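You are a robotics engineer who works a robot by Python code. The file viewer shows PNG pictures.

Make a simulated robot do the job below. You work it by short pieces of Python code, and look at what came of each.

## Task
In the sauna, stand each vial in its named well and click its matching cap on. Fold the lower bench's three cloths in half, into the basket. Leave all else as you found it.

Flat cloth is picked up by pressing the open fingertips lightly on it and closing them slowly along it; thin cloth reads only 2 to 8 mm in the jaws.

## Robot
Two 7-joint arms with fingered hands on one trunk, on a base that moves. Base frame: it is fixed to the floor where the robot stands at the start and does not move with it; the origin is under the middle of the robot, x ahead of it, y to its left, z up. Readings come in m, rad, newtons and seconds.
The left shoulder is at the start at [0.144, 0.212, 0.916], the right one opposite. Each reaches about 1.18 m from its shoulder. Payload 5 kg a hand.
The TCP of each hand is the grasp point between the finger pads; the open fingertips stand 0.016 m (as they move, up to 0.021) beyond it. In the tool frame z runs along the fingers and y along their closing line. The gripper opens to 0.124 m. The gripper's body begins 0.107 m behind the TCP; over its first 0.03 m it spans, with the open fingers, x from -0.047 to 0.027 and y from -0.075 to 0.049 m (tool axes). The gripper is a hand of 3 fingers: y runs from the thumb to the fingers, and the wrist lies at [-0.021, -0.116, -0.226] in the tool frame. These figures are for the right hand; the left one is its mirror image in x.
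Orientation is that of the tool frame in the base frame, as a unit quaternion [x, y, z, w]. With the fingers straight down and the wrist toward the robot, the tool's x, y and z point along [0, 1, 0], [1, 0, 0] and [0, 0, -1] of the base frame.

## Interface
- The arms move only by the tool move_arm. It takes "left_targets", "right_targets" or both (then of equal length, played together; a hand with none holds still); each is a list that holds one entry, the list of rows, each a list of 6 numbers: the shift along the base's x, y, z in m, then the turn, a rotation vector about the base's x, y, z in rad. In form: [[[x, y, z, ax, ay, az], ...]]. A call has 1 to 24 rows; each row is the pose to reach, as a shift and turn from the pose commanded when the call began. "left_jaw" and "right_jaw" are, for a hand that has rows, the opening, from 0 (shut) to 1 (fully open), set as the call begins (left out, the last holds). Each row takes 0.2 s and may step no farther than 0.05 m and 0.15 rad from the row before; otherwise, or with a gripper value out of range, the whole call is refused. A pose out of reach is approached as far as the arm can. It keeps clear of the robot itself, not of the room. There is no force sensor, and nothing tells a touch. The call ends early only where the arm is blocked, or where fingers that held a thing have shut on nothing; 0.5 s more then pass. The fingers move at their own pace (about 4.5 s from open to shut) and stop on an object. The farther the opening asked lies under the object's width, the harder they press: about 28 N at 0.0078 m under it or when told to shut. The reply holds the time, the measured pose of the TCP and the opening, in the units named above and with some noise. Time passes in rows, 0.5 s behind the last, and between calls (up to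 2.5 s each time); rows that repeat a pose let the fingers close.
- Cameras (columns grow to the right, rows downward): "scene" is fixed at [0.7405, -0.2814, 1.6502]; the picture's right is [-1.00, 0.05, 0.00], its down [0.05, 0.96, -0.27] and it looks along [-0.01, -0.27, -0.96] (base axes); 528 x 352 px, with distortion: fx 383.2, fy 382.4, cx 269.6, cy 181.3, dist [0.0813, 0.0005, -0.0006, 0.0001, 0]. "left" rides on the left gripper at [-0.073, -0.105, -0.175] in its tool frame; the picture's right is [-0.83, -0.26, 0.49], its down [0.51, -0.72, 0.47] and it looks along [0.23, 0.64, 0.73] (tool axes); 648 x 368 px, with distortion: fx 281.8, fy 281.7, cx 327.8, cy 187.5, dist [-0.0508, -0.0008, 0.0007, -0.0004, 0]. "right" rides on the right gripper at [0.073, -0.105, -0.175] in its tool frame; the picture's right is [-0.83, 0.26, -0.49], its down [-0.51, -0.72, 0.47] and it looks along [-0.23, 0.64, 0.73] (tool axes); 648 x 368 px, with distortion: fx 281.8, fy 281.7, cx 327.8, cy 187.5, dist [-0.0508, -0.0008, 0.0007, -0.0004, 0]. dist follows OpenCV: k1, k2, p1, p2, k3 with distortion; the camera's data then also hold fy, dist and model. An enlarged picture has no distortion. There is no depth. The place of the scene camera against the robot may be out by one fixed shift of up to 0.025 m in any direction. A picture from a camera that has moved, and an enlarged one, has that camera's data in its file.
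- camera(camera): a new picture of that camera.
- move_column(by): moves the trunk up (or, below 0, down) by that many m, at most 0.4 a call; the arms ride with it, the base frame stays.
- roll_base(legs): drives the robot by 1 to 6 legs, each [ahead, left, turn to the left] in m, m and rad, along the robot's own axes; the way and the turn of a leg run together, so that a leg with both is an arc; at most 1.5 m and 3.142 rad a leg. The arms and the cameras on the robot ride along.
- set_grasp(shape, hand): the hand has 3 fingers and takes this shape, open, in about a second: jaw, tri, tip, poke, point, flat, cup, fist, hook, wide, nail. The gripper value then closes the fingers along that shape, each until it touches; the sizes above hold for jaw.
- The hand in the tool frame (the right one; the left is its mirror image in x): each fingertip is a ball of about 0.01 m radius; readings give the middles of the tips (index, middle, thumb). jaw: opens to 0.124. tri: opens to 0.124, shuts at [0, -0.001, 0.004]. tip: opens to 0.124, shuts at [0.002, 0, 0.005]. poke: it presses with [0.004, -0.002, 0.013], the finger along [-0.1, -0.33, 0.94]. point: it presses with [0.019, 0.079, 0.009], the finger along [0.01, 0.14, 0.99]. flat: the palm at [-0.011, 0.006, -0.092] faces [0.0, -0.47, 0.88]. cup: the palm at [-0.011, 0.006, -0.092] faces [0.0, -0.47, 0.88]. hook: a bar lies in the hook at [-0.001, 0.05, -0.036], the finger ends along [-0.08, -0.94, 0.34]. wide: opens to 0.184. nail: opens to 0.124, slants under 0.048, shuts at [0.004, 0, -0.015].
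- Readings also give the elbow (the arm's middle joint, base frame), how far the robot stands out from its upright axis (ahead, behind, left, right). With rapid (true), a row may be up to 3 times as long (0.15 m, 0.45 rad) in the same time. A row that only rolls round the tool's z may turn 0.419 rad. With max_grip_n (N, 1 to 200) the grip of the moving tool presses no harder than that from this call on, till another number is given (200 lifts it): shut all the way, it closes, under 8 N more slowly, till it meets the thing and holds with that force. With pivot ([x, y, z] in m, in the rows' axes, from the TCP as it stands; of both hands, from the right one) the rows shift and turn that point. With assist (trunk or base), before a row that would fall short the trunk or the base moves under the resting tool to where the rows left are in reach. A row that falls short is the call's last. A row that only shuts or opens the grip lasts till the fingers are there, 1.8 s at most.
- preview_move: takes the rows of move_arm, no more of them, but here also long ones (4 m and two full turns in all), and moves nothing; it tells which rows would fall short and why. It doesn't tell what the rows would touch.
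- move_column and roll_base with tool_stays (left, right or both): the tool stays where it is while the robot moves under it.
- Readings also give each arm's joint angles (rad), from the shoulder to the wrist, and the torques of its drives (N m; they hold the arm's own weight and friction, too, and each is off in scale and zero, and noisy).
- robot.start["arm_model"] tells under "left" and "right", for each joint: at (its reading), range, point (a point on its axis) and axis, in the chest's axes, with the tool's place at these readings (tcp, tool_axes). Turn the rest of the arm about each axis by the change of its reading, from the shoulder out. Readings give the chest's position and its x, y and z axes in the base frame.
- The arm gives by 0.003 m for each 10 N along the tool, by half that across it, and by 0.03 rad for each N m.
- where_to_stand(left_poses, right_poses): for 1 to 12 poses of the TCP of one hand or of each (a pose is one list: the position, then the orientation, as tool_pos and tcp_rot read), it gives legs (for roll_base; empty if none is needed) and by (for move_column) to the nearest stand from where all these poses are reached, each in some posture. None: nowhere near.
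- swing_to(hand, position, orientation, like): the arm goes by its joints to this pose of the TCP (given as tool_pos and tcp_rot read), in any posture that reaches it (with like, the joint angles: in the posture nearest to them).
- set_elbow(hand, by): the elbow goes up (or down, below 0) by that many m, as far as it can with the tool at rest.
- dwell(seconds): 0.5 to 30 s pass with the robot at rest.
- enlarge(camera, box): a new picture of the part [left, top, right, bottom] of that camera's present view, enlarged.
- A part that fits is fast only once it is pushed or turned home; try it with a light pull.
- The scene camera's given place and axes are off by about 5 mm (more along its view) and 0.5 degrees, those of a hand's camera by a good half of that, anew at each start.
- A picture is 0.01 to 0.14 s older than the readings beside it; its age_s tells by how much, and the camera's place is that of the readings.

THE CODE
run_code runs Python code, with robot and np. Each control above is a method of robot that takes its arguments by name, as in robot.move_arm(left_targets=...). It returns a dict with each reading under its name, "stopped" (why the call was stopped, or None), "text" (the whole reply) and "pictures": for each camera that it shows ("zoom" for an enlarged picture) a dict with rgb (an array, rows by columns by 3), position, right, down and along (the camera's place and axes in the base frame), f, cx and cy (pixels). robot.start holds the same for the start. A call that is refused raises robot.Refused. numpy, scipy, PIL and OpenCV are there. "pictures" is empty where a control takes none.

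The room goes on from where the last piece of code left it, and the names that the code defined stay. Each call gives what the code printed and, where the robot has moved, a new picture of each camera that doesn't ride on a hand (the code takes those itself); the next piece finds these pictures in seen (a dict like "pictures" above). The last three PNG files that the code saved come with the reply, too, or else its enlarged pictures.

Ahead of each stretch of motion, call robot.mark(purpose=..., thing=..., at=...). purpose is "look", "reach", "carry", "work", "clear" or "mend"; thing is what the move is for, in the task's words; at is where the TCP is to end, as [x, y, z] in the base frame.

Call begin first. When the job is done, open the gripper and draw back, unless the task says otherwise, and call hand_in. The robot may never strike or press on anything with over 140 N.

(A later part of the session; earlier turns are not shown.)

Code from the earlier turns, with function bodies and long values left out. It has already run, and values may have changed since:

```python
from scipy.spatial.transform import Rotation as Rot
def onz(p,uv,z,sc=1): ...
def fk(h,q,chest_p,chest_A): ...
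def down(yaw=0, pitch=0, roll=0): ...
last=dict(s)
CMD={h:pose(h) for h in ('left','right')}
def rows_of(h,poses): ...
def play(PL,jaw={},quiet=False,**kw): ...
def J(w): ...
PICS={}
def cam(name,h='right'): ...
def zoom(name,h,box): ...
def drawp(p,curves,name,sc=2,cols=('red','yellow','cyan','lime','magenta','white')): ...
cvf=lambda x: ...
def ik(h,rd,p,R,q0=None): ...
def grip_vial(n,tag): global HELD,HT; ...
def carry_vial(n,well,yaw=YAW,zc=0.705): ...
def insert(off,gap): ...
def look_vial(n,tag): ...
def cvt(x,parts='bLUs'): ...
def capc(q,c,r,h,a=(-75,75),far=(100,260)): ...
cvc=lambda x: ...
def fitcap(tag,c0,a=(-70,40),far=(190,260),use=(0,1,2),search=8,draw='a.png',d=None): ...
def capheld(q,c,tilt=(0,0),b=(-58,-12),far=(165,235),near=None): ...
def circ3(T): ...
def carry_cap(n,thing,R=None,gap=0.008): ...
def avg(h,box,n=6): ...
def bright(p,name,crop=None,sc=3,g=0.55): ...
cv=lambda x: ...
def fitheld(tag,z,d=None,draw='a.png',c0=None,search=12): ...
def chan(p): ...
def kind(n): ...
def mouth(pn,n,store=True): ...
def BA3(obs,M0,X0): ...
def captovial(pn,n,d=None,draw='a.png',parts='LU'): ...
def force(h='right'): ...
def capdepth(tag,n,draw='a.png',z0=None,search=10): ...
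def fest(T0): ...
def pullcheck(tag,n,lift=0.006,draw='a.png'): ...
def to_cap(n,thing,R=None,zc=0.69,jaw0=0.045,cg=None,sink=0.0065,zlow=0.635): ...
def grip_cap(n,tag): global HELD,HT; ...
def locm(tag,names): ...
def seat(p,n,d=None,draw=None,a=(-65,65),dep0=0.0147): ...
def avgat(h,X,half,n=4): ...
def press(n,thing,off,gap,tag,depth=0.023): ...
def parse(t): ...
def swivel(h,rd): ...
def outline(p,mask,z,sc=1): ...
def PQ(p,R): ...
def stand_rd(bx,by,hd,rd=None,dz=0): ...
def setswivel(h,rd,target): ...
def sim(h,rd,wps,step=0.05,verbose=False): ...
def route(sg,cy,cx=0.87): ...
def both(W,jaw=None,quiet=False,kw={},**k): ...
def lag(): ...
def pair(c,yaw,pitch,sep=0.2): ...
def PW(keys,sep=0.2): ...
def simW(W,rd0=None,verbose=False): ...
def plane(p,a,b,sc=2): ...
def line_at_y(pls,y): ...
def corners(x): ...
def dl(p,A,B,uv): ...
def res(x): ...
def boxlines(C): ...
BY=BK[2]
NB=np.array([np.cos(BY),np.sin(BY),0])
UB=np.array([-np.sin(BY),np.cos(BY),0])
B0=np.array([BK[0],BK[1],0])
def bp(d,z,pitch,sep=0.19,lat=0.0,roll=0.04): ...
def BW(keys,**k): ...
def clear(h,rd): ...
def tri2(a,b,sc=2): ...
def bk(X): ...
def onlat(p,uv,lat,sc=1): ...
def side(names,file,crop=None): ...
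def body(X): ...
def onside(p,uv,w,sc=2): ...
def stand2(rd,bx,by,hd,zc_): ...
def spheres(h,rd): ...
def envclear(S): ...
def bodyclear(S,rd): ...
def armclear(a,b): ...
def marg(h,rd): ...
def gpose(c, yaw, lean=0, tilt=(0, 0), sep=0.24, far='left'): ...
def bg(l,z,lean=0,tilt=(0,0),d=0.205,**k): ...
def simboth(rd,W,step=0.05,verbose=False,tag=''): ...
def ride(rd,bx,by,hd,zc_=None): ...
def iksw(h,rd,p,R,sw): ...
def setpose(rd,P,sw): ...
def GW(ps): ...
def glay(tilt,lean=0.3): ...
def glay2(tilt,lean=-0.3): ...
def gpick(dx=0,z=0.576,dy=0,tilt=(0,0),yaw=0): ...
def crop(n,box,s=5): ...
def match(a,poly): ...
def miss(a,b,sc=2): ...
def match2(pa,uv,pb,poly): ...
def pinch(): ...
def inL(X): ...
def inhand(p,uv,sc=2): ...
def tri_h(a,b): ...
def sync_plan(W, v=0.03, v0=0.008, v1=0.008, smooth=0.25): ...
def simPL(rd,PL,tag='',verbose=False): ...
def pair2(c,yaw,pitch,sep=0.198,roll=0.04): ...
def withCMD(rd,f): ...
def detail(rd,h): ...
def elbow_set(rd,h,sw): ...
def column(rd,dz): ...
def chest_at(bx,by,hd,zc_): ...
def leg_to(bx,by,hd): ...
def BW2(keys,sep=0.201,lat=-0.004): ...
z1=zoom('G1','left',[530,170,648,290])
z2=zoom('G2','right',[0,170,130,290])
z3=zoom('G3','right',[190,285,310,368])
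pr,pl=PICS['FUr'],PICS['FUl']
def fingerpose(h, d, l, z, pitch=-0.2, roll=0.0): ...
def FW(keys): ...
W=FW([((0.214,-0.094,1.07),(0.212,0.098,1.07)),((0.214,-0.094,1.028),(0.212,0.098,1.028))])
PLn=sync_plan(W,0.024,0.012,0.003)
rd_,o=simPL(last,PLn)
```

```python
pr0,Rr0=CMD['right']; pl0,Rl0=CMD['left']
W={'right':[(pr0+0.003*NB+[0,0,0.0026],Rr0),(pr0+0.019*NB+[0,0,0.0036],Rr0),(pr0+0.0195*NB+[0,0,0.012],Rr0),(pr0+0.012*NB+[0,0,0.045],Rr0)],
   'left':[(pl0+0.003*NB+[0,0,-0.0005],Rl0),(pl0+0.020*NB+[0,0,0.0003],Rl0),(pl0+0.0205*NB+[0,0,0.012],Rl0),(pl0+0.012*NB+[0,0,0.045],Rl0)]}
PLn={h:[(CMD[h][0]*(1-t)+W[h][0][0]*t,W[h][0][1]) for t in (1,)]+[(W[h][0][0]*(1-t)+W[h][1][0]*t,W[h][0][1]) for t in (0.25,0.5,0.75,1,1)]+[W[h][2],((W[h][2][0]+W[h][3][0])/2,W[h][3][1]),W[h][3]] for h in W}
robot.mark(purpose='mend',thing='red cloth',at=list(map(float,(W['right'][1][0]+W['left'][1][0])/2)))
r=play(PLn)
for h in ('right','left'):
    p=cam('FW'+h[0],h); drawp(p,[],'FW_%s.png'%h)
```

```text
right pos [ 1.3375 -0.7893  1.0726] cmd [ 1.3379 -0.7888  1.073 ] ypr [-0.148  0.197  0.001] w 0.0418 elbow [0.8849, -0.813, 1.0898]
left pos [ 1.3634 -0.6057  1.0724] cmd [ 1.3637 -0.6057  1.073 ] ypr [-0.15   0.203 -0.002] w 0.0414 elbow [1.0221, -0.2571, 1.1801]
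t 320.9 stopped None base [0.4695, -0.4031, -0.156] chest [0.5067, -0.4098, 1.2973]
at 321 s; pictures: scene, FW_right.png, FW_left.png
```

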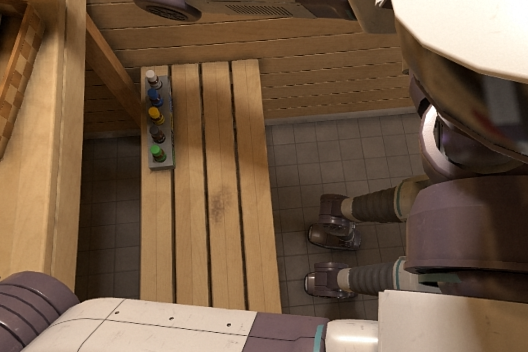

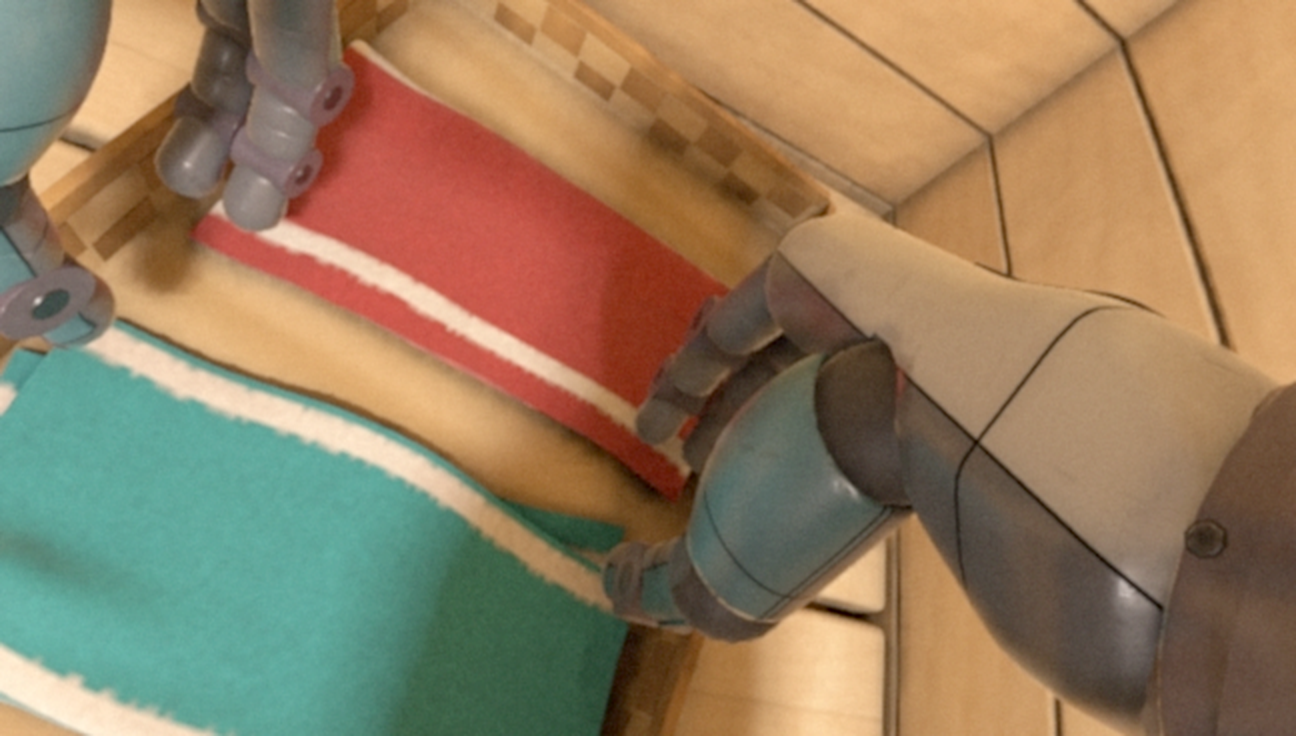

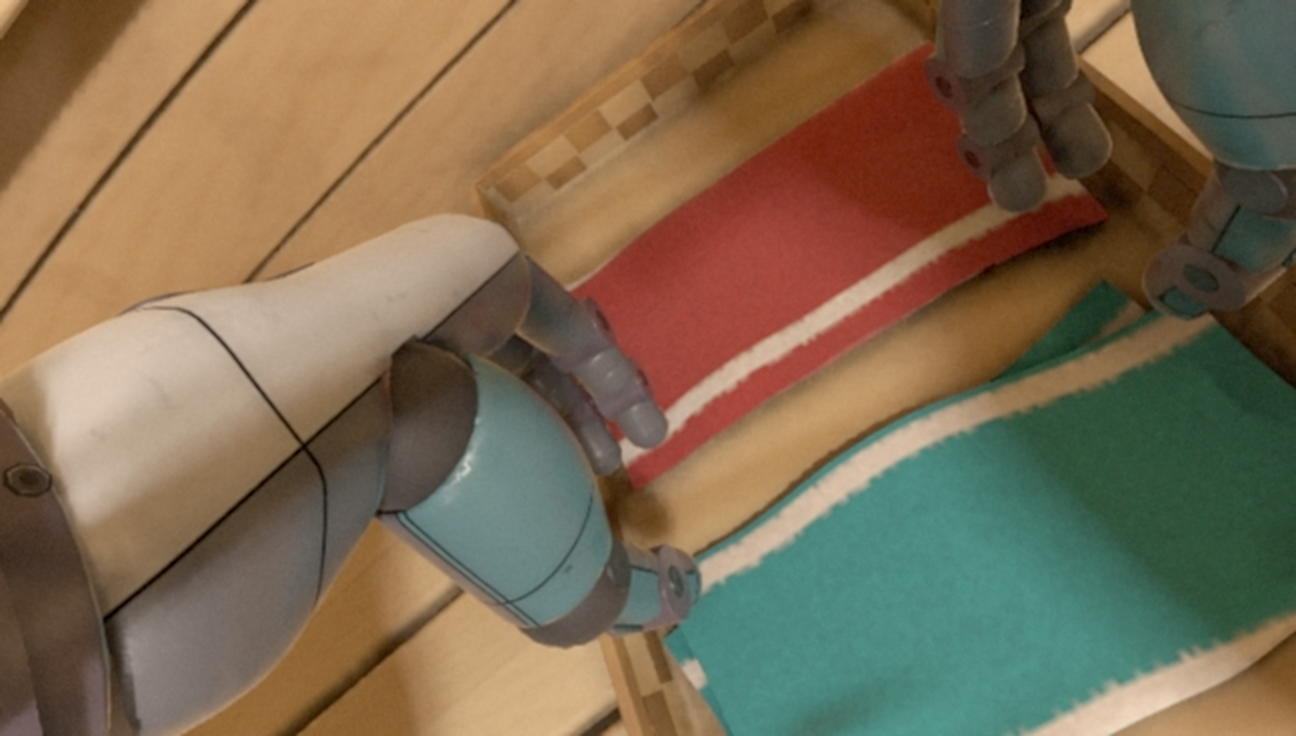

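```python
pr,pl=PICS['FWr'],PICS['FWl']
for n,p,uv in [('top L',pr,(193,236)),('top L',pl,(634,489)),('top R',pr,(678,500)),('top R',pl,(1108,219)),('fold L',pr,(355,42)),('fold mid',pr,(560,172)),('fold mid',pl,(750,160)),('teal botR',pr,(624,526)),('teal botR',pl,(1103,281))]: print(n,bk(onz(p,uv,1.013 if 'fold' not in n else 1.018,2)))
pr,pl=PICS['FUr'],PICS['FUl']
for n,p,uv in [('before fold L',pr,(257,305)),('before fold mid',pr,(430,392)),('before fold mid',pl,(870,392))]: print(n,bk(onz(p,uv,1.018,2)))
z2=zoom('G2','right',[70,10,210,140]); drawp(z2,[],'z2.png'); z1=zoom('G1','left',[450,10,580,150]); drawp(z1,[],'z1.png')
```

```text
top L [0.2156 0.1196 1.013 ]
top L [0.223  0.1249 1.013 ]
top R [ 0.2188 -0.1225  1.013 ]
top R [ 0.2229 -0.1179  1.013 ]
fold L [0.347  0.1341 1.018 ]
fold mid [0.3497 0.0127 1.018 ]
fold mid [ 0.3565 -0.0117  1.018 ]
teal botR [ 0.1947 -0.1015  1.013 ]
teal botR [ 0.2008 -0.0987  1.013 ]
before fold L [0.3344 0.1354 1.018 ]
before fold mid [0.3372 0.0114 1.018 ]
before fold mid [ 0.3453 -0.0088  1.018 ]
at 321 s; pictures: z2.png, z1.png
```

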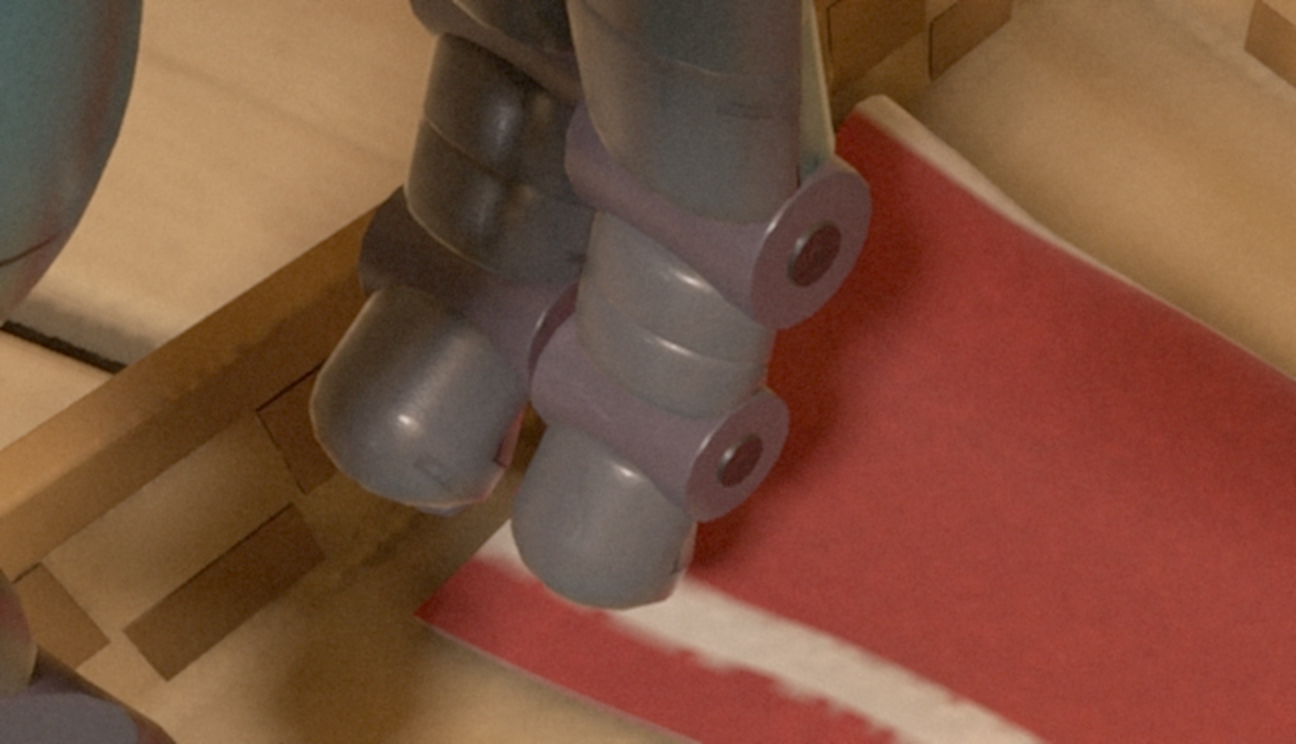

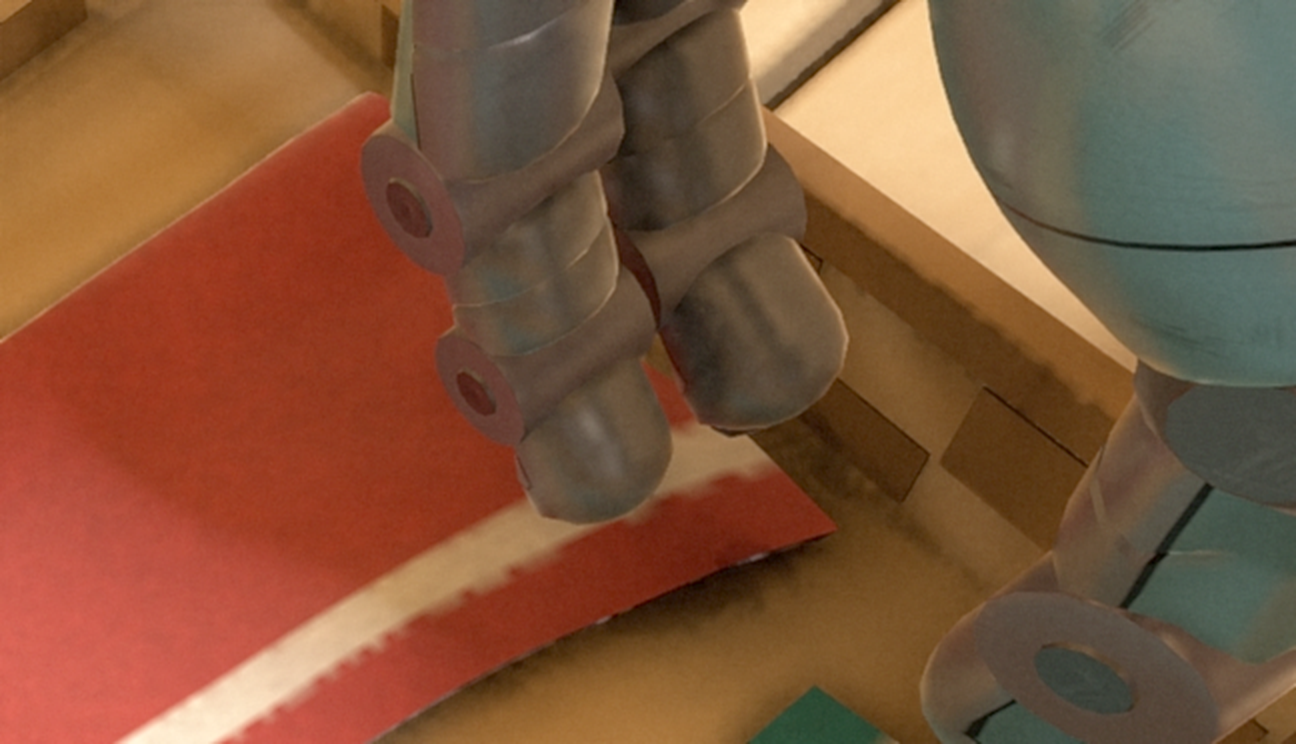

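```python
def glay(tilt,d=0.198,sep=0.255,l0=0.2,l1=0.3): 
    return [bg(-0.09,1.245,l0,tilt,d=d,sep=sep),bg(-0.085,1.19,l0,tilt,d=d,sep=sep),bg(0.0,1.125,(l0+l1)/2,tilt,d=d,sep=sep),bg(0.08,1.048,l1,tilt,d=d,sep=sep)]
def kneemax(hd,zc_,by):
    kf=np.interp(zc_,[1.161,1.298,1.381],[0.195,0.152,0.11]); return (0.723-0.035*(by+0.45))-0.025-(kf*np.cos(hd)+0.15*abs(np.sin(hd)))
base0=dict(last); res=[]
import time; t0=time.time()
for zc_ in (1.298,1.375):
  for hd in (-0.5,-0.7,-0.9):
    for by in (-0.44,-0.52):
      for tilt in ((0.25,0.25),):
        bx=kneemax(hd,zc_,by); P=glay(tilt); rd=setpose(stand2(base0,bx,by,hd,zc_),P[0],(33,65))
        simboth(rd,GW(P),step=0.07,tag='%s'%((zc_,round(bx,3),by,hd,tilt),))
print(time.time()-t0)
```

```text
(1.298, np.float64(0.492), -0.44, -0.5, (0.25, 0.25)) | R sw 38 d 0.74-0.75 mg 0.13(j6) wall 0.05 ub 0.02 lb 0.44 body 0.16 err 0.000 | L sw 65 d 0.87-0.89 mg 0.64(j4) wall 0.15 ub 0.02 lb 0.50 body 0.24 err 0.000 | arms 0.12
(1.298, np.float64(0.495), -0.52, -0.5, (0.25, 0.25)) | R sw 38 d 0.73-0.75 mg 0.14(j6) wall 0.01 ub 0.02 lb 0.45 body 0.15 err 0.000 | L sw 66 d 0.85-0.86 mg 0.82(j6) wall 0.15 ub 0.02 lb 0.50 body 0.25 err 0.000 | arms 0.12
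(1.298, np.float64(0.485), -0.44, -0.7, (0.25, 0.25)) | R sw 36 d 0.79-0.80 mg 0.11(j2) wall 0.08 ub 0.02 lb 0.47 body 0.13 err 0.000 | L sw 70 d 0.84-0.86 mg 0.81(j5) wall 0.15 ub 0.02 lb 0.50 body 0.26 err 0.000 | arms 0.13
(1.298, np.float64(0.488), -0.52, -0.7, (0.25, 0.25)) | R sw 37 d 0.78-0.80 mg 0.02(j2) wall 0.04 ub 0.02 lb 0.47 body 0.12 err 0.000 | L sw 73 d 0.82-0.83 mg 0.74(j5) wall 0.15 ub 0.02 lb 0.50 body 0.27 err 0.000 | arms 0.13
(1.298, np.float64(0.486), -0.44, -0.9, (0.25, 0.25)) | R sw 35 d 0.83-0.84 mg -0.12(j2) wall 0.09 ub 0.02 lb 0.50 body 0.10 err 0.000 | L sw 80 d 0.81-0.83 mg 0.64(j5) wall 0.15 ub 0.02 lb 0.50 body 0.28 err 0.000 | arms 0.14
(1.298, np.float64(0.488), -0.52, -0.9, (0.25, 0.25)) | R sw 36 d 0.82-0.83 mg -0.19(j2) wall 0.07 ub 0.02 lb 0.50 body 0.09 err 0.000 | L sw 86 d 0.80-0.81 mg 0.50(j5) wall 0.15 ub 0.02 lb 0.50 body 0.28 err 0.000 | arms 0.14
(1.375, np.float64(0.527), -0.44, -0.5, (0.25, 0.25)) | R sw 36 d 0.73-0.74 mg 0.19(j6) wall 0.05 ub 0.02 lb 0.47 body 0.15 err 0.000 | L sw 64 d 0.86-0.88 mg 0.74(j4) wall 0.15 ub 0.02 lb 0.50 body 0.23 err 0.000 | arms 0.13
(1.375, np.float64(0.529), -0.52, -0.5, (0.25, 0.25)) | R sw 36 d 0.71-0.74 mg 0.20(j6) wall 0.01 ub 0.02 lb 0.47 body 0.14 err 0.000 | L sw 66 d 0.84-0.85 mg 0.86(j5) wall 0.15 ub 0.02 lb 0.50 body 0.24 err 0.000 | arms 0.12
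(1.375, np.float64(0.515), -0.44, -0.7, (0.25, 0.25)) | R sw 35 d 0.78-0.79 mg 0.16(j2) wall 0.08 ub 0.02 lb 0.50 body 0.12 err 0.000 | L sw 70 d 0.84-0.85 mg 0.83(j5) wall 0.15 ub 0.02 lb 0.50 body 0.25 err 0.000 | arms 0.14
(1.375, np.float64(0.517), -0.52, -0.7, (0.25, 0.25)) | R sw 36 d 0.77-0.79 mg 0.09(j2) wall 0.04 ub 0.02 lb 0.50 body 0.11 err 0.000 | L sw 72 d 0.82-0.83 mg 0.76(j5) wall 0.15 ub 0.02 lb 0.50 body 0.26 err 0.000 | arms 0.13
(1.375, np.float64(0.51), -0.44, -0.9, (0.25, 0.25)) | R sw 35 d 0.82-0.83 mg -0.05(j2) wall 0.09 ub 0.02 lb 0.50 body 0.09 err 0.000 | L sw 79 d 0.81-0.82 mg 0.69(j5) wall 0.15 ub 0.02 lb 0.50 body 0.27 err 0.000 | arms 0.14
(1.375, np.float64(0.513), -0.52, -0.9, (0.25, 0.25)) | R sw 35 d 0.81-0.82 mg -0.12(j2) wall 0.07 ub 0.02 lb 0.50 body 0.08 err 0.000 | L sw 85 d 0.79-0.81 mg 0.55(j5) wall 0.15 ub 0.02 lb 0.50 body 0.27 err 0.000 | arms 0.14
1.127105951309204
at 321 s; pictures: none, as the robot has not moved
```

```python
def rotP(P,ang,b):
    Rz=Rot.from_euler('z',ang); b=np.array([b[0],b[1],0]); return {h:(b+Rz.apply(P[h][0]-b),Rz*P[h][1]) for h in P}
def simseq(rd,Ps,tag,v=0.04,verbose=False):
    PL=withCMD(rd,lambda: sync_plan(GW(Ps),v)); return simPL(rd,PL,tag,verbose)[0]
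def stay(rd,bx,by,hd,n=8,tag='stay'):
    b=np.array(rd['robot x, y, heading']); P={h:(np.array(rd[h+'_tool_pos']),Rot.from_quat(rd[h+'_tcp_rot'])) for h in ('right','left')}; out=[]
    for f in np.linspace(0,1,n+1)[1:]:
        rd=stand2(rd,*(b*(1-f)+np.array([bx,by,hd])*f),rd['chest position'][2])
        for h in P: rd=ik(h,rd,*P[h])
        S={h:spheres(h,rd) for h in P}; out.append([swivel('right',rd)[1],*marg('right',rd),envclear(S['right'])[0],swivel('left',rd)[1],*marg('left',rd),armclear(S['right'],S['left'])])
    print(tag,np.round(out[0],2),np.round(out[n//2],2),np.round(out[-1],2)); return rd
GY=0.03; GCx,GCy=0.873,0.144; SEP=0.256
def gp(dx,z,dy=0,tilt=(0,0.05),yaw=GY,lean=0,sep=SEP): return gpose([GCx+dx,GCy+dy,z],yaw,lean,tilt,sep=sep)
for HD in (0.35,0.5):
    b=last['robot x, y, heading']; print('--- heading',HD)
    rdA=simseq(last,[bp(0.17,1.16,0.0,sep=0.24,lat=0.05),rotP(gp(-0.05,1.14,tilt=(0.2,0.2)),b[2]-HD,b)],'back')
    rdB=ride(rdA,b[0],b[1],HD)
    rdC=simseq(rdB,[gp(-0.06,0.80,tilt=(0.1,0.12)),gp(-0.025,0.63),gp(0,0.576)],'down'); print(np.round(rdC['right_joint angles'],2),np.round(rdC['left_joint angles'],2),detail(rdC,'left'))
```

```text
--- heading 0.35
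back rows 27 | R sw 36 d 0.54-0.79 mg -0.03(j2) wall 0.10 ub 0.08 lb 0.38 body 0.10 err 0.000 | L sw 56 d 0.64-0.82 mg 0.24(j6) wall 0.30 ub 0.08 lb 0.50 body 0.20 err 0.000 | arms -0.01 sep 0.145-0.256
down rows 17 | R sw 36 d 0.61-0.80 mg -0.03(j2) wall 0.48 ub 0.18 lb 0.07 body 0.10 err 0.000 | L sw 62 d 0.66-0.87 mg 0.25(j6) wall 0.99 ub 0.04 lb 0.07 body 0.22 err 0.000 | arms 0.04 sep 0.256-0.256
[ 0.9  -0.12 -1.38  1.22  0.44 -0.79  0.07] [ 1.03  0.57 -0.75  0.85  1.55 -1.4  -2.  ] [0.473, 0.388, 0.301, 0.214, 0.122, 0.088, 0.053, 0.125, 0.183, 0.236, 0.243, 0.191, 0.283]
--- heading 0.5
back rows 24 | R sw 35 d 0.55-0.79 mg 0.02(j6) wall 0.10 ub 0.08 lb 0.38 body 0.12 err 0.000 | L sw 52 d 0.67-0.82 mg 0.20(j6) wall 0.30 ub 0.08 lb 0.50 body 0.20 err 0.000 | arms -0.01 sep 0.129-0.256
down rows 17 | R sw 35 d 0.58-0.77 mg 0.08(j2) wall 0.49 ub 0.17 lb 0.07 body 0.12 err 0.000 | L sw 57 d 0.68-0.89 mg 0.20(j6) wall 0.97 ub 0.04 lb 0.07 body 0.20 err 0.000 | arms 0.03 sep 0.256-0.256
[ 0.88 -0.01 -1.28  1.31  0.38 -0.82  0.13] [ 1.16  0.39 -0.85  0.68  1.5  -1.43 -2.07] [0.476, 0.375, 0.293, 0.208, 0.118, 0.086, 0.053, 0.125, 0.183, 0.236, 0.243, 0.191, 0.283]
at 321 s; pictures: none, as the robot has not moved
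```

```python
b=last['robot x, y, heading']; HD=0.42
def mix(Pr,Pl): return {'right':Pr['right'],'left':Pl['left']}
pre=rotP(gp(-0.05,1.14,dy=-0.03,tilt=(0.2,0.25)),b[2]-HD,b)
mid={'right':(np.array([1.16,-0.70,1.16]),down(0.25,0.15,0.1)),'left':(np.array([1.29,-0.46,1.17]),down(-0.9,0.1,0))}
preR=rotP(gp(0.02,1.0,dy=-0.2,tilt=(0.25,0.25)),b[2]-HD,b)
mid2={'right':(np.array([1.0,-0.55,1.13]),down(0.6,0.15,0.1)),'left':(np.array([1.22,-0.33,1.16]),down(-1.55,0.05,0))}
print(pre['left'][0],preR['right'][0])
rdA=simseq(last,[bp(0.18,1.13,-0.05,sep=0.2,lat=0.01),mid,mid2,mix(preR,pre)],'back')
rdB=ride(rdA,b[0],b[1],HD)
rdC=simseq(rdB,[gp(-0.055,0.78,dy=-0.02,tilt=(0.1,0.15)),gp(-0.025,0.63),gp(0,0.576)],'down'); print(np.round(rdC['right_joint angles'],2),np.round(rdC['left_joint angles'],2))
for cx,cy,cz,yw in [(0.88,-0.15,1.24,0.0),(0.88,-0.25,1.24,0.0),(0.95,-0.25,1.24,-0.05),(0.98,-0.33,1.25,-0.1)]:
    print('== transfer',cx,cy,cz)
    T=gpose([cx,cy,cz],yw,0.1,(0.25,0.25),sep=0.25)
    rdD=simseq(rdC,[gp(-0.02,0.62,sep=0.253),gp(-0.045,0.76,sep=0.25,tilt=(0.03,0.08)),gpose([0.85,0.05,0.92],GY,0,(0.1,0.12),sep=0.25),gpose([0.865,(0.05+2*cy)/3,1.18],0,0.05,(0.2,0.2),sep=0.25),T],'lift',v=0.04)
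    rdE=stay(rdD,0.485,-0.425,-0.6)
    P=glay((0.25,0.25),sep=0.25); rdF=simseq(rdE,P,'lay')
```

```text
[ 1.157  -0.2284  1.14  ] [ 0.9043 -0.2762  1.    ]
back rows 24 | R sw 30 d 0.38-0.79 mg 0.06(j6) wall 0.10 ub 0.08 lb 0.27 body 0.12 err 0.000 | L sw 52 d 0.64-0.82 mg 0.26(j6) wall 0.30 ub 0.08 lb 0.49 body 0.20 err 0.000 | arms -0.01 sep 0.187-0.300
down rows 17 | R sw 26 d 0.42-0.79 mg 0.16(j6) wall 0.45 ub 0.16 lb 0.07 body 0.11 err 0.000 | L sw 57 d 0.64-0.88 mg 0.26(j6) wall 0.98 ub 0.04 lb 0.07 body 0.21 err 0.000 | arms 0.06 sep 0.246-0.290
[ 0.81 -0.09 -1.21  1.26  0.37 -0.84 -0.03] [ 1.08  0.48 -0.76  0.78  1.49 -1.43 -2.03]
== transfer 0.88 -0.15 1.24
lift rows 22 | R sw 21 d 0.39-0.78 mg -0.62(j6) wall 0.48 ub 0.15 lb 0.07 body -0.02 err 0.000 | L sw 45 d 0.59-0.87 mg 0.31(j6) wall 0.82 ub 0.04 lb 0.07 body 0.21 err 0.000 | arms 0.05 sep 0.250-0.256
stay [ 0.41 -0.54  6.    0.56  0.56  0.35  6.    0.1 ] [ 0.49 -0.27  6.    0.47  0.47  0.29  4.    0.12] [ 0.52 -0.41  2.    0.44  0.45 -0.13  6.    0.09]
lay rows 30 | R sw 27 d 0.51-0.80 mg -0.40(j2) wall 0.07 ub 0.05 lb 0.43 body 0.03 err 0.000 | L sw 42 d 0.45-0.89 mg -0.12(j6) wall 0.16 ub 0.05 lb 0.39 body 0.24 err 0.000 | arms 0.09 sep 0.249-0.250
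== transfer 0.88 -0.25 1.24
lift rows 24 | R sw 7 d 0.31-0.78 mg -0.93(j6) wall 0.48 ub 0.15 lb 0.07 body -0.05 err 0.000 | L sw 46 d 0.56-0.87 mg 0.34(j6) wall 0.72 ub 0.04 lb 0.07 body 0.21 err 0.000 | arms 0.05 sep 0.250-0.256
stay [ 0.33 -0.8   6.    0.57  0.54  0.4   6.    0.09] [ 0.41 -0.45  6.    0.46  0.44  0.2   4.    0.12] [ 0.46 -0.32  2.    0.41  0.4   0.04  6.    0.13]
lay rows 28 | R sw 26 d 0.46-0.80 mg -0.31(j2) wall 0.07 ub 0.05 lb 0.42 body 0.02 err 0.000 | L sw 41 d 0.40-0.89 mg 0.06(j6) wall 0.16 ub 0.05 lb 0.40 body 0.24 err 0.000 | arms 0.11 sep 0.249-0.250
== transfer 0.95 -0.25 1.24
lift rows 24 | R sw 10 d 0.34-0.78 mg -0.75(j6) wall 0.48 ub 0.12 lb 0.07 body -0.01 err 0.000 | L sw 45 d 0.57-0.87 mg 0.34(j6) wall 0.71 ub 0.04 lb 0.07 body 0.21 err 0.000 | arms 0.05 sep 0.250-0.256
stay [ 0.37 -0.64  6.    0.53  0.61  0.38  6.    0.1 ] [ 0.46 -0.33  6.    0.43  0.51  0.37  4.    0.13] [ 0.51 -0.26  2.    0.39  0.46  0.13  6.    0.13]
lay rows 27 | R sw 28 d 0.51-0.80 mg -0.25(j2) wall 0.07 ub 0.05 lb 0.43 body 0.07 err 0.000 | L sw 42 d 0.46-0.89 mg 0.15(j6) wall 0.16 ub 0.05 lb 0.43 body 0.24 err 0.000 | arms 0.11 sep 0.250-0.250
== transfer 0.98 -0.33 1.25
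lift rows 26 | R sw -3 d 0.30-0.78 mg -0.94(j6) wall 0.48 ub 0.11 lb 0.07 body -0.01 err 0.000 | L sw 46 d 0.56-0.87 mg 0.37(j6) wall 0.63 ub 0.04 lb 0.07 body 0.20 err 0.000 | arms 0.05 sep 0.250-0.256
stay [ 0.34 -0.78  6.    0.52  0.64  0.4   6.    0.1 ] [ 0.43 -0.41  6.    0.4   0.53  0.4   6.    0.13] [ 0.49 -0.23  6.    0.36  0.47  0.29  4.    0.13]
lay rows 25 | R sw 28 d 0.49-0.80 mg -0.23(j6) wall 0.07 ub 0.05 lb 0.43 body 0.06 err 0.000 | L sw 42 d 0.48-0.89 mg 0.30(j4) wall 0.16 ub 0.05 lb 0.49 body 0.24 err 0.000 | arms 0.11 sep 0.250-0.250
at 321 s; pictures: none, as the robot has not moved
```

```python
BL=(0.485,-0.425,-0.6)
def tobase(P,bfrom,bto):
    Rz=Rot.from_euler('z',bto[2]-bfrom[2]); return {h:(np.array([bto[0],bto[1],0])+Rz.apply(P[h][0]-[bfrom[0],bfrom[1],0]),Rz*P[h][1]) for h in P}
for sw,swl in ((45,70),(60,70),(70,70)):
    print('=== sw',sw)
    r0,e=elbow_set(rdB,'right',sw); r0,e2=elbow_set(r0,'left',swl); print('elbow',e.round(3),fk('right',rdB['right_joint angles'],rdB['chest position'],rdB['chest axes'])[2][3].round(3))
    rdC=simseq(r0,[gp(-0.055,0.78,dy=-0.02,tilt=(0.1,0.15)),gp(-0.025,0.63),gp(0,0.576)],'down')
    APP=bg(-0.02,1.28,0.1,(0.25,0.25),d=0.14,sep=0.25); T=tobase(APP,BL,rdC['robot x, y, heading']); print(T['right'][0].round(2),T['left'][0].round(2))
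    rdD=simseq(rdC,[gp(-0.02,0.62,sep=0.253),gp(-0.045,0.76,sep=0.25,tilt=(0.03,0.08)),gpose([0.86,0.15,0.95],0.3,0,(0.12,0.14),sep=0.25),gpose([0.92,0.19,1.21],0.7,0.05,(0.25,0.22),sep=0.25),T],'lift',v=0.04)
    r1,e=elbow_set(rdD,'right',35); print('after set_elbow',marg('right',r1),e.round(3))
    rdE=ride(r1,*BL); print('ride',envclear(spheres('right',rdE)),envclear(spheres('left',rdE)))
    rdF=simseq(rdE,glay((0.25,0.25),sep=0.25),'lay')
```

```text
=== sw 45
elbow [ 0.947 -0.472  0.963] [ 0.866 -0.456  0.901]
down rows 17 | R sw 40 d 0.42-0.79 mg 0.16(j4) wall 0.44 ub 0.08 lb 0.07 body 0.12 err 0.000 | L sw 78 d 0.64-0.88 mg 0.49(j6) wall 1.00 ub 0.04 lb 0.07 body 0.22 err 0.000 | arms 0.10 sep 0.246-0.290
[1.05 0.04 1.28] [1.22 0.23 1.28]
lift rows 26 | R sw 46 d 0.60-0.78 mg 0.26(j6) wall 0.48 ub 0.07 lb 0.07 body 0.13 err 0.000 | L sw 61 d 0.70-0.87 mg 0.62(j6) wall 1.01 ub 0.04 lb 0.07 body 0.22 err 0.000 | arms 0.09 sep 0.245-0.256
after set_elbow (np.float64(0.1317836195446418), 6) [ 1.028 -0.355  1.198]
ride [0.0681 0.257  0.565 ] [0.2106 0.234  0.6665]
lay rows 12 | R sw 42 d 0.76-0.80 mg 0.13(j6) wall 0.05 ub 0.05 lb 0.48 body 0.16 err 0.000 | L sw 59 d 0.84-0.89 mg 0.65(j4) wall 0.16 ub 0.05 lb 0.53 body 0.24 err 0.000 | arms 0.12 sep 0.250-0.250
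=== sw 60
elbow [ 1.013 -0.478  1.047] [ 0.866 -0.456  0.901]
down rows 17 | R sw 54 d 0.42-0.79 mg 0.16(j4) wall 0.44 ub 0.03 lb 0.07 body 0.12 err 0.000 | L sw 78 d 0.64-0.88 mg 0.49(j6) wall 1.00 ub 0.04 lb 0.07 body 0.22 err 0.000 | arms 0.10 sep 0.246-0.290
[1.05 0.04 1.28] [1.22 0.23 1.28]
lift rows 26 | R sw 60 d 0.60-0.78 mg 0.36(j2) wall 0.47 ub 0.06 lb 0.07 body 0.14 err 0.000 | L sw 61 d 0.70-0.87 mg 0.62(j6) wall 1.01 ub 0.04 lb 0.07 body 0.22 err 0.000 | arms 0.09 sep 0.245-0.256
after set_elbow (np.float64(0.1313551401358981), 6) [ 1.028 -0.355  1.198]
ride [0.0682 0.257  0.5649] [0.2106 0.234  0.6665]
lay rows 12 | R sw 42 d 0.76-0.80 mg 0.13(j6) wall 0.05 ub 0.05 lb 0.48 body 0.16 err 0.000 | L sw 59 d 0.84-0.89 mg 0.65(j4) wall 0.16 ub 0.05 lb 0.53 body 0.24 err 0.000 | arms 0.12 sep 0.250-0.250
=== sw 70
elbow [ 1.045 -0.478  1.111] [ 0.866 -0.456  0.901]
down rows 17 | R sw 64 d 0.42-0.79 mg 0.16(j4) wall 0.44 ub 0.04 lb 0.07 body 0.12 err 0.000 | L sw 78 d 0.64-0.88 mg 0.49(j6) wall 1.00 ub 0.04 lb 0.07 body 0.22 err 0.000 | arms 0.10 sep 0.246-0.290
[1.05 0.04 1.28] [1.22 0.23 1.28]
lift rows 26 | R sw 68 d 0.60-0.78 mg 0.35(j2) wall 0.45 ub 0.06 lb 0.07 body 0.14 err 0.000 | L sw 61 d 0.70-0.87 mg 0.62(j6) wall 1.01 ub 0.04 lb 0.07 body 0.22 err 0.000 | arms 0.09 sep 0.245-0.256
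after set_elbow (np.float64(0.13161742235632024), 6) [ 1.028 -0.355  1.198]
ride [0.0682 0.257  0.565 ] [0.2106 0.234  0.6665]
lay rows 12 | R sw 42 d 0.76-0.80 mg 0.13(j6) wall 0.05 ub 0.05 lb 0.48 body 0.16 err 0.000 | L sw 59 d 0.84-0.89 mg 0.65(j4) wall 0.16 ub 0.05 lb 0.53 body 0.24 err 0.000 | arms 0.12 sep 0.250-0.250
at 321 s; pictures: none, as the robot has not moved
```

```python
b=last['robot x, y, heading']; HD=0.42; dH=HD-b[2]
def hp(h,p,yaw,tilt=0.0,lean=0.0):
    sg=1 if h=='right' else -1
    return (np.array(p,float),Rot.from_euler('z',yaw)*Rot.from_euler('y',-tilt)*Rot.from_euler('x',-lean)*down(sg*np.pi/2,0.02))
after={'right':hp('right',(1.08,-0.12,1.16),0.1,0.35,-0.1),'left':hp('left',(1.03,0.14,1.16),0.1,0.25)}
before=rotP(after,-dH,b); print(before['right'][0],before['left'][0])
mid={'right':(np.array([1.22,-0.67,1.16]),down(0.3,0.2,0.1)),'left':(np.array([1.29,-0.45,1.165]),down(-0.95,0.1,-0.05))}
BACK=[bp(0.17,1.13,-0.02,sep=0.205,lat=0.015,roll=0.04),mid,before]
rdA=simseq(last,BACK,'back')
rdB=ride(rdA,b[0],b[1],HD)
DOWN=[{'right':hp('right',(0.97,-0.02,1.07),0.08,0.3),'left':hp('left',(0.985,0.19,1.06),0.08,0.22)},{'right':hp('right',(0.78,0.08,0.85),0.05,0.15),'left':hp('left',(0.955,0.17,0.83),0.05,0.17)},gp(-0.03,0.665,tilt=(0.03,0.1))]
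for sw in (None,45):
    r0=rdB
    if sw: r0,e=elbow_set(rdB,'right',sw); print('elbow',e.round(3),fk('right',rdB['right_joint angles'],rdB['chest position'],rdB['chest axes'])[2][3].round(3))
    rdC=simseq(r0,DOWN,'down'); rdC=simseq(rdC,[gp(-0.008,0.605),gp(0,0.576)],'touch')
    APP=bg(-0.02,1.28,0.1,(0.25,0.25),d=0.14,sep=0.25); T=tobase(APP,BL,rdC['robot x, y, heading'])
    rdD=simseq(rdC,[gp(-0.02,0.62,sep=0.253),gp(-0.045,0.76,sep=0.25,tilt=(0.03,0.08)),gpose([0.86,0.15,0.95],0.3,0,(0.12,0.14),sep=0.25),gpose([0.92,0.19,1.21],0.7,0.05,(0.25,0.22),sep=0.25),T],'lift',v=0.04)
    rdE=ride(rdD,*BL); print('ride',envclear(spheres('right',rdE)),envclear(spheres('left',rdE)))
    rdF=simseq(rdE,glay((0.25,0.25),sep=0.25),'lay')
```

```text
[ 1.1357 -0.4982  1.16  ] [ 1.2354 -0.2529  1.16  ]
back rows 21 | R sw 29 d 0.54-0.79 mg 0.26(j6) wall 0.10 ub 0.08 lb 0.37 body 0.20 err 0.000 | L sw 50 d 0.69-0.82 mg 0.25(j6) wall 0.30 ub 0.08 lb 0.51 body 0.20 err 0.000 | arms -0.01 sep 0.188-0.265
down rows 20 | R sw 18 d 0.53-0.73 mg 0.27(j6) wall 0.41 ub 0.04 lb 0.16 body 0.10 err 0.000 | L sw 62 d 0.71-0.80 mg 0.25(j6) wall 1.02 ub 0.05 lb 0.16 body 0.23 err 0.000 | arms 0.07 sep 0.178-0.262
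touch rows 5 | R sw 20 d 0.73-0.79 mg 0.28(j2) wall 0.48 ub 0.25 lb 0.07 body 0.10 err 0.000 | L sw 59 d 0.81-0.88 mg 0.56(j6) wall 0.98 ub 0.04 lb 0.07 body 0.21 err 0.000 | arms 0.08 sep 0.256-0.256
lift rows 26 | R sw 27 d 0.60-0.78 mg 0.04(j6) wall 0.48 ub 0.11 lb 0.07 body 0.10 err 0.000 | L sw 43 d 0.70-0.87 mg 0.42(j6) wall 0.99 ub 0.04 lb 0.07 body 0.21 err 0.000 | arms 0.06 sep 0.245-0.256
ride [0.098  0.2372 0.5464] [0.2106 0.1872 0.6197]
lay rows 12 | R sw 35 d 0.76-0.80 mg 0.04(j6) wall 0.06 ub 0.05 lb 0.46 body 0.15 err 0.000 | L sw 41 d 0.84-0.89 mg 0.51(j6) wall 0.16 ub 0.05 lb 0.49 body 0.24 err 0.000 | arms 0.11 sep 0.250-0.250
elbow [ 1.035 -0.595  1.069] [ 0.996 -0.524  1.009]
down rows 20 | R sw 32 d 0.53-0.73 mg 0.34(j2) wall 0.34 ub 0.02 lb 0.16 body 0.12 err 0.000 | L sw 62 d 0.71-0.80 mg 0.25(j6) wall 1.02 ub 0.05 lb 0.16 body 0.23 err 0.000 | arms 0.07 sep 0.178-0.262
touch rows 5 | R sw 34 d 0.73-0.79 mg 0.33(j2) wall 0.48 ub 0.23 lb 0.07 body 0.12 err 0.000 | L sw 59 d 0.81-0.88 mg 0.56(j6) wall 0.98 ub 0.04 lb 0.07 body 0.21 err 0.000 | arms 0.08 sep 0.256-0.256
lift rows 26 | R sw 40 d 0.60-0.78 mg 0.19(j6) wall 0.48 ub 0.08 lb 0.07 body 0.12 err 0.000 | L sw 43 d 0.70-0.87 mg 0.42(j6) wall 0.99 ub 0.04 lb 0.07 body 0.21 err 0.000 | arms 0.06 sep 0.245-0.256
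ride [0.0509 0.257  0.579 ] [0.2106 0.1872 0.6197]
lay rows 12 | R sw 47 d 0.76-0.80 mg 0.19(j6) wall 0.04 ub 0.05 lb 0.49 body 0.16 err 0.000 | L sw 41 d 0.84-0.89 mg 0.51(j6) wall 0.16 ub 0.05 lb 0.49 body 0.24 err 0.000 | arms 0.11 sep 0.250-0.250
at 321 s; pictures: none, as the robot has not moved
```

```python
after={'right':hp('right',(1.03,-0.08,1.16),0.1,0.35,-0.1),'left':hp('left',(1.05,0.17,1.16),0.1,0.25)}
before=rotP(after,-dH,b); print(before['right'][0],before['left'][0])
mid={'right':(np.array([1.21,-0.65,1.16]),down(0.3,0.2,0.1)),'left':(np.array([1.30,-0.44,1.165]),down(-0.95,0.1,-0.05))}
BACK=[bp(0.17,1.13,-0.02,sep=0.21,lat=0.015,roll=0.04),mid,before]
rdA=simseq(last,BACK,'back'); rdB=ride(rdA,b[0],b[1],HD); print([detail(rdB,h) for h in ('right','left')])
DOWN=[{'right':hp('right',(0.86,0.03,1.08),0.08,0.3,-0.08),'left':hp('left',(0.985,0.22,1.07),0.08,0.22)},{'right':hp('right',(0.745,0.10,0.85),0.05,0.15),'left':hp('left',(0.955,0.18,0.83),0.05,0.17)},gp(-0.03,0.665,tilt=(0.03,0.1))]
rdC=simseq(rdB,DOWN,'down',verbose=True)
```

```text
[ 1.1155 -0.4374  1.16  ] [ 1.2685 -0.2387  1.16  ]
back rows 21 | R sw 30 d 0.52-0.79 mg 0.26(j6) wall 0.10 ub 0.08 lb 0.36 body 0.19 err 0.000 | L sw 49 d 0.70-0.82 mg 0.22(j6) wall 0.30 ub 0.08 lb 0.51 body 0.20 err 0.000 | arms -0.01 sep 0.188-0.251
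[[0.208, 0.04, 0.073, 0.133, 0.173, 0.264, 0.321, 0.278, 0.226, 0.205, 0.201, 0.311, 0.17], [0.505, 0.41, 0.342, 0.307, 0.276, 0.311, 0.331, 0.281, 0.221, 0.196, 0.2, 0.321, 0.164]]
[1.04 0.05 1.16] R [30.5   0.52  0.26  6.    0.43  0.04  0.37  0.19  0.  ] L [48.9   0.74  0.22  6.    1.06  0.22  0.53  0.25  0.  ] [0.15  0.249]
[1.03 0.06 1.15] R [30.8   0.52  0.26  6.    0.44  0.05  0.37  0.18  0.  ] L [49.4   0.74  0.22  6.    1.06  0.21  0.53  0.25  0.  ] [0.146 0.244]
[1.01 0.07 1.13] R [31.1   0.51  0.26  6.    0.45  0.06  0.36  0.18  0.  ] L [50.2   0.74  0.23  6.    1.06  0.2   0.52  0.25  0.  ] [0.14  0.237]
[0.98 0.08 1.12] R [31.4   0.51  0.26  6.    0.46  0.07  0.35  0.17  0.  ] L [51.2   0.74  0.23  6.    1.06  0.19  0.52  0.26  0.  ] [0.137 0.232]
[0.96 0.1  1.1 ] R [31.6   0.5   0.26  6.    0.47  0.08  0.34  0.16  0.  ] L [52.2   0.73  0.24  6.    1.07  0.18  0.52  0.26  0.  ] [0.135 0.228]
[0.94 0.11 1.08] R [31.6   0.51  0.27  6.    0.48  0.1   0.33  0.16  0.  ] L [53.3   0.73  0.25  6.    1.07  0.16  0.51  0.26  0.  ] [0.135 0.225]
[0.93 0.12 1.06] R [31.5   0.51  0.29  6.    0.48  0.11  0.32  0.15  0.  ] L [54.6   0.73  0.27  6.    1.07  0.15  0.51  0.26  0.  ] [0.134 0.222]
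[0.91 0.12 1.03] R [31.1   0.52  0.31  6.    0.49  0.13  0.31  0.15  0.  ] L [56.    0.72  0.29  6.    1.07  0.13  0.5   0.25  0.  ] [0.134 0.22 ]
[0.9  0.13 1.  ] R [30.5   0.53  0.34  6.    0.49  0.15  0.3   0.14  0.  ] L [57.4   0.72  0.32  6.    1.07  0.11  0.49  0.25  0.  ] [0.132 0.218]
[0.89 0.13 0.97] R [29.8   0.54  0.37  2.    0.49  0.16  0.28  0.14  0.  ] L [58.7   0.72  0.36  6.    1.06  0.09  0.45  0.25  0.  ] [0.129 0.216]
[0.88 0.13 0.94] R [29.    0.56  0.36  2.    0.48  0.18  0.27  0.13  0.  ] L [59.9   0.72  0.39  6.    1.06  0.08  0.42  0.25  0.  ] [0.115 0.216]
[0.87 0.14 0.9 ] R [28.    0.57  0.35  2.    0.48  0.19  0.26  0.13  0.  ] L [60.9   0.72  0.42  6.    1.06  0.08  0.38  0.25  0.  ] [0.102 0.218]
[0.86 0.14 0.87] R [27.1   0.59  0.35  2.    0.48  0.21  0.25  0.13  0.  ] L [61.7   0.73  0.45  6.    1.05  0.09  0.35  0.25  0.  ] [0.09  0.221]
[0.85 0.14 0.83] R [26.1   0.61  0.34  2.    0.48  0.22  0.25  0.12  0.  ] L [62.2   0.74  0.48  6.    1.05  0.09  0.31  0.24  0.  ] [0.081 0.225]
[0.85 0.14 0.8 ] R [25.1   0.63  0.34  2.    0.48  0.24  0.24  0.12  0.  ] L [62.5   0.75  0.5   6.    1.04  0.07  0.28  0.24  0.  ] [0.075 0.23 ]
[0.85 0.14 0.76] R [24.2   0.66  0.33  2.    0.48  0.25  0.23  0.12  0.  ] L [62.4   0.76  0.52  6.    1.04  0.07  0.25  0.24  0.  ] [0.072 0.236]
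[0.85 0.14 0.73] R [23.4   0.68  0.33  2.    0.48  0.25  0.22  0.12  0.  ] L [62.2   0.78  0.53  6.    1.03  0.06  0.21  0.23  0.  ] [0.072 0.242]
[0.84 0.14 0.69] R [22.6   0.7   0.31  2.    0.48  0.25  0.19  0.11  0.  ] L [61.9   0.79  0.55  6.    1.02  0.05  0.18  0.23  0.  ] [0.074 0.249]
[0.84 0.14 0.67] R [22.2   0.72  0.31  2.    0.48  0.26  0.16  0.11  0.  ] L [61.7   0.8   0.56  6.    1.02  0.05  0.16  0.23  0.  ] [0.077 0.254]
[0.84 0.14 0.66] R [22.    0.73  0.3   2.    0.48  0.26  0.16  0.11  0.  ] L [61.6   0.8   0.56  6.    1.02  0.05  0.16  0.23  0.  ] [0.076 0.256]
down rows 20 | R sw 22 d 0.51-0.73 mg 0.26(j6) wall 0.43 ub 0.04 lb 0.16 body 0.11 err 0.000 | L sw 62 d 0.72-0.80 mg 0.22(j6) wall 1.02 ub 0.05 lb 0.16 body 0.23 err 0.000 | arms 0.07 sep 0.216-0.256
at 321 s; pictures: none, as the robot has not moved
```

```python
after={'right':hp('right',(0.96,-0.04,1.15),0.1,0.35,-0.15),'left':hp('left',(1.04,0.19,1.16),0.1,0.27)}
before=rotP(after,-dH,b)
mid={'right':(np.array([1.19,-0.63,1.16]),down(0.3,0.2,0.1)),'left':(np.array([1.29,-0.43,1.165]),down(-0.95,0.1,-0.05))}
BACK=[bp(0.17,1.13,-0.02,sep=0.21,lat=0.015,roll=0.04),mid,before]
PLn=sync_plan(GW(BACK),0.04,0.012,0.012); rdA,o=simPL(last,PLn,'back'); rdB=ride(rdA,b[0],b[1],HD); print([detail(rdB,h) for h in ('right','left')])
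pv=robot.preview_move(**{h+'_targets':[rows_of(h,PLn[h])[:24]] for h in PLn}); print(pv['text'])
```

```text
back rows 20 | R sw 31 d 0.50-0.78 mg 0.24(j6) wall 0.10 ub 0.09 lb 0.35 body 0.18 err 0.000 | L sw 49 d 0.69-0.82 mg 0.22(j6) wall 0.31 ub 0.09 lb 0.51 body 0.20 err 0.000 | arms -0.00 sep 0.189-0.244
[[0.216, 0.06, 0.087, 0.143, 0.181, 0.271, 0.327, 0.29, 0.245, 0.228, 0.22, 0.336, 0.193], [0.513, 0.422, 0.354, 0.317, 0.283, 0.315, 0.333, 0.283, 0.223, 0.198, 0.202, 0.324, 0.165]]
every row is in reach
left fingertips at the last pose, as now bent (base frame): [[1.251, -0.241, 1.153], [1.272, -0.252, 1.16], [1.287, -0.189, 1.155]]
right fingertips at the last pose, as now bent (base frame): [[1.086, -0.334, 1.147], [1.107, -0.345, 1.155], [1.068, -0.395, 1.141]]
at 321 s; pictures: scene
```

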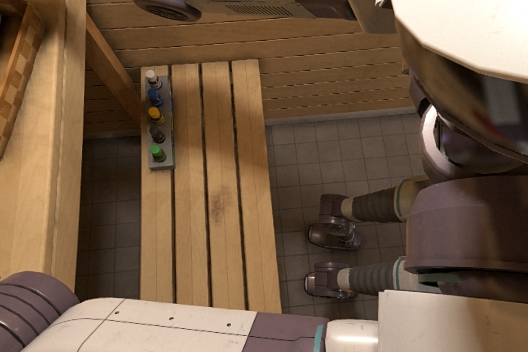

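```python
robot.mark(purpose='reach',thing='grey cloth',at=[0.873,0.144,0.576])
r=play(PLn,{'right':J(0.092),'left':J(0.092)})
for h in ('right','left'):
    p=cam('GA'+h[0],h); drawp(p,[],'GA_%s.png'%h)
print(swivel('right',last),swivel('left',last),last['stands out'])
```

```text
right pos [ 1.0791 -0.3657  1.1495] cmd [ 1.0786 -0.3657  1.15  ] ypr [ 1.153 -0.157 -0.357] w 0.0913 elbow [0.8662, -0.762, 1.0231]
left pos [ 1.2718 -0.2162  1.1595] cmd [ 1.271  -0.2164  1.16  ] ypr [-2.054 -0.017  0.275] w 0.095 elbow [0.938, 0.0599, 1.16]
t 325.4 stopped None base [0.4696, -0.4031, -0.156] chest [0.5072, -0.4096, 1.2972]
(38.9, 0.497) (48.6, 0.746) [0.82, 0.26, 0.62, 0.38]
at 325 s; pictures: scene, GA_right.png, GA_left.png
```

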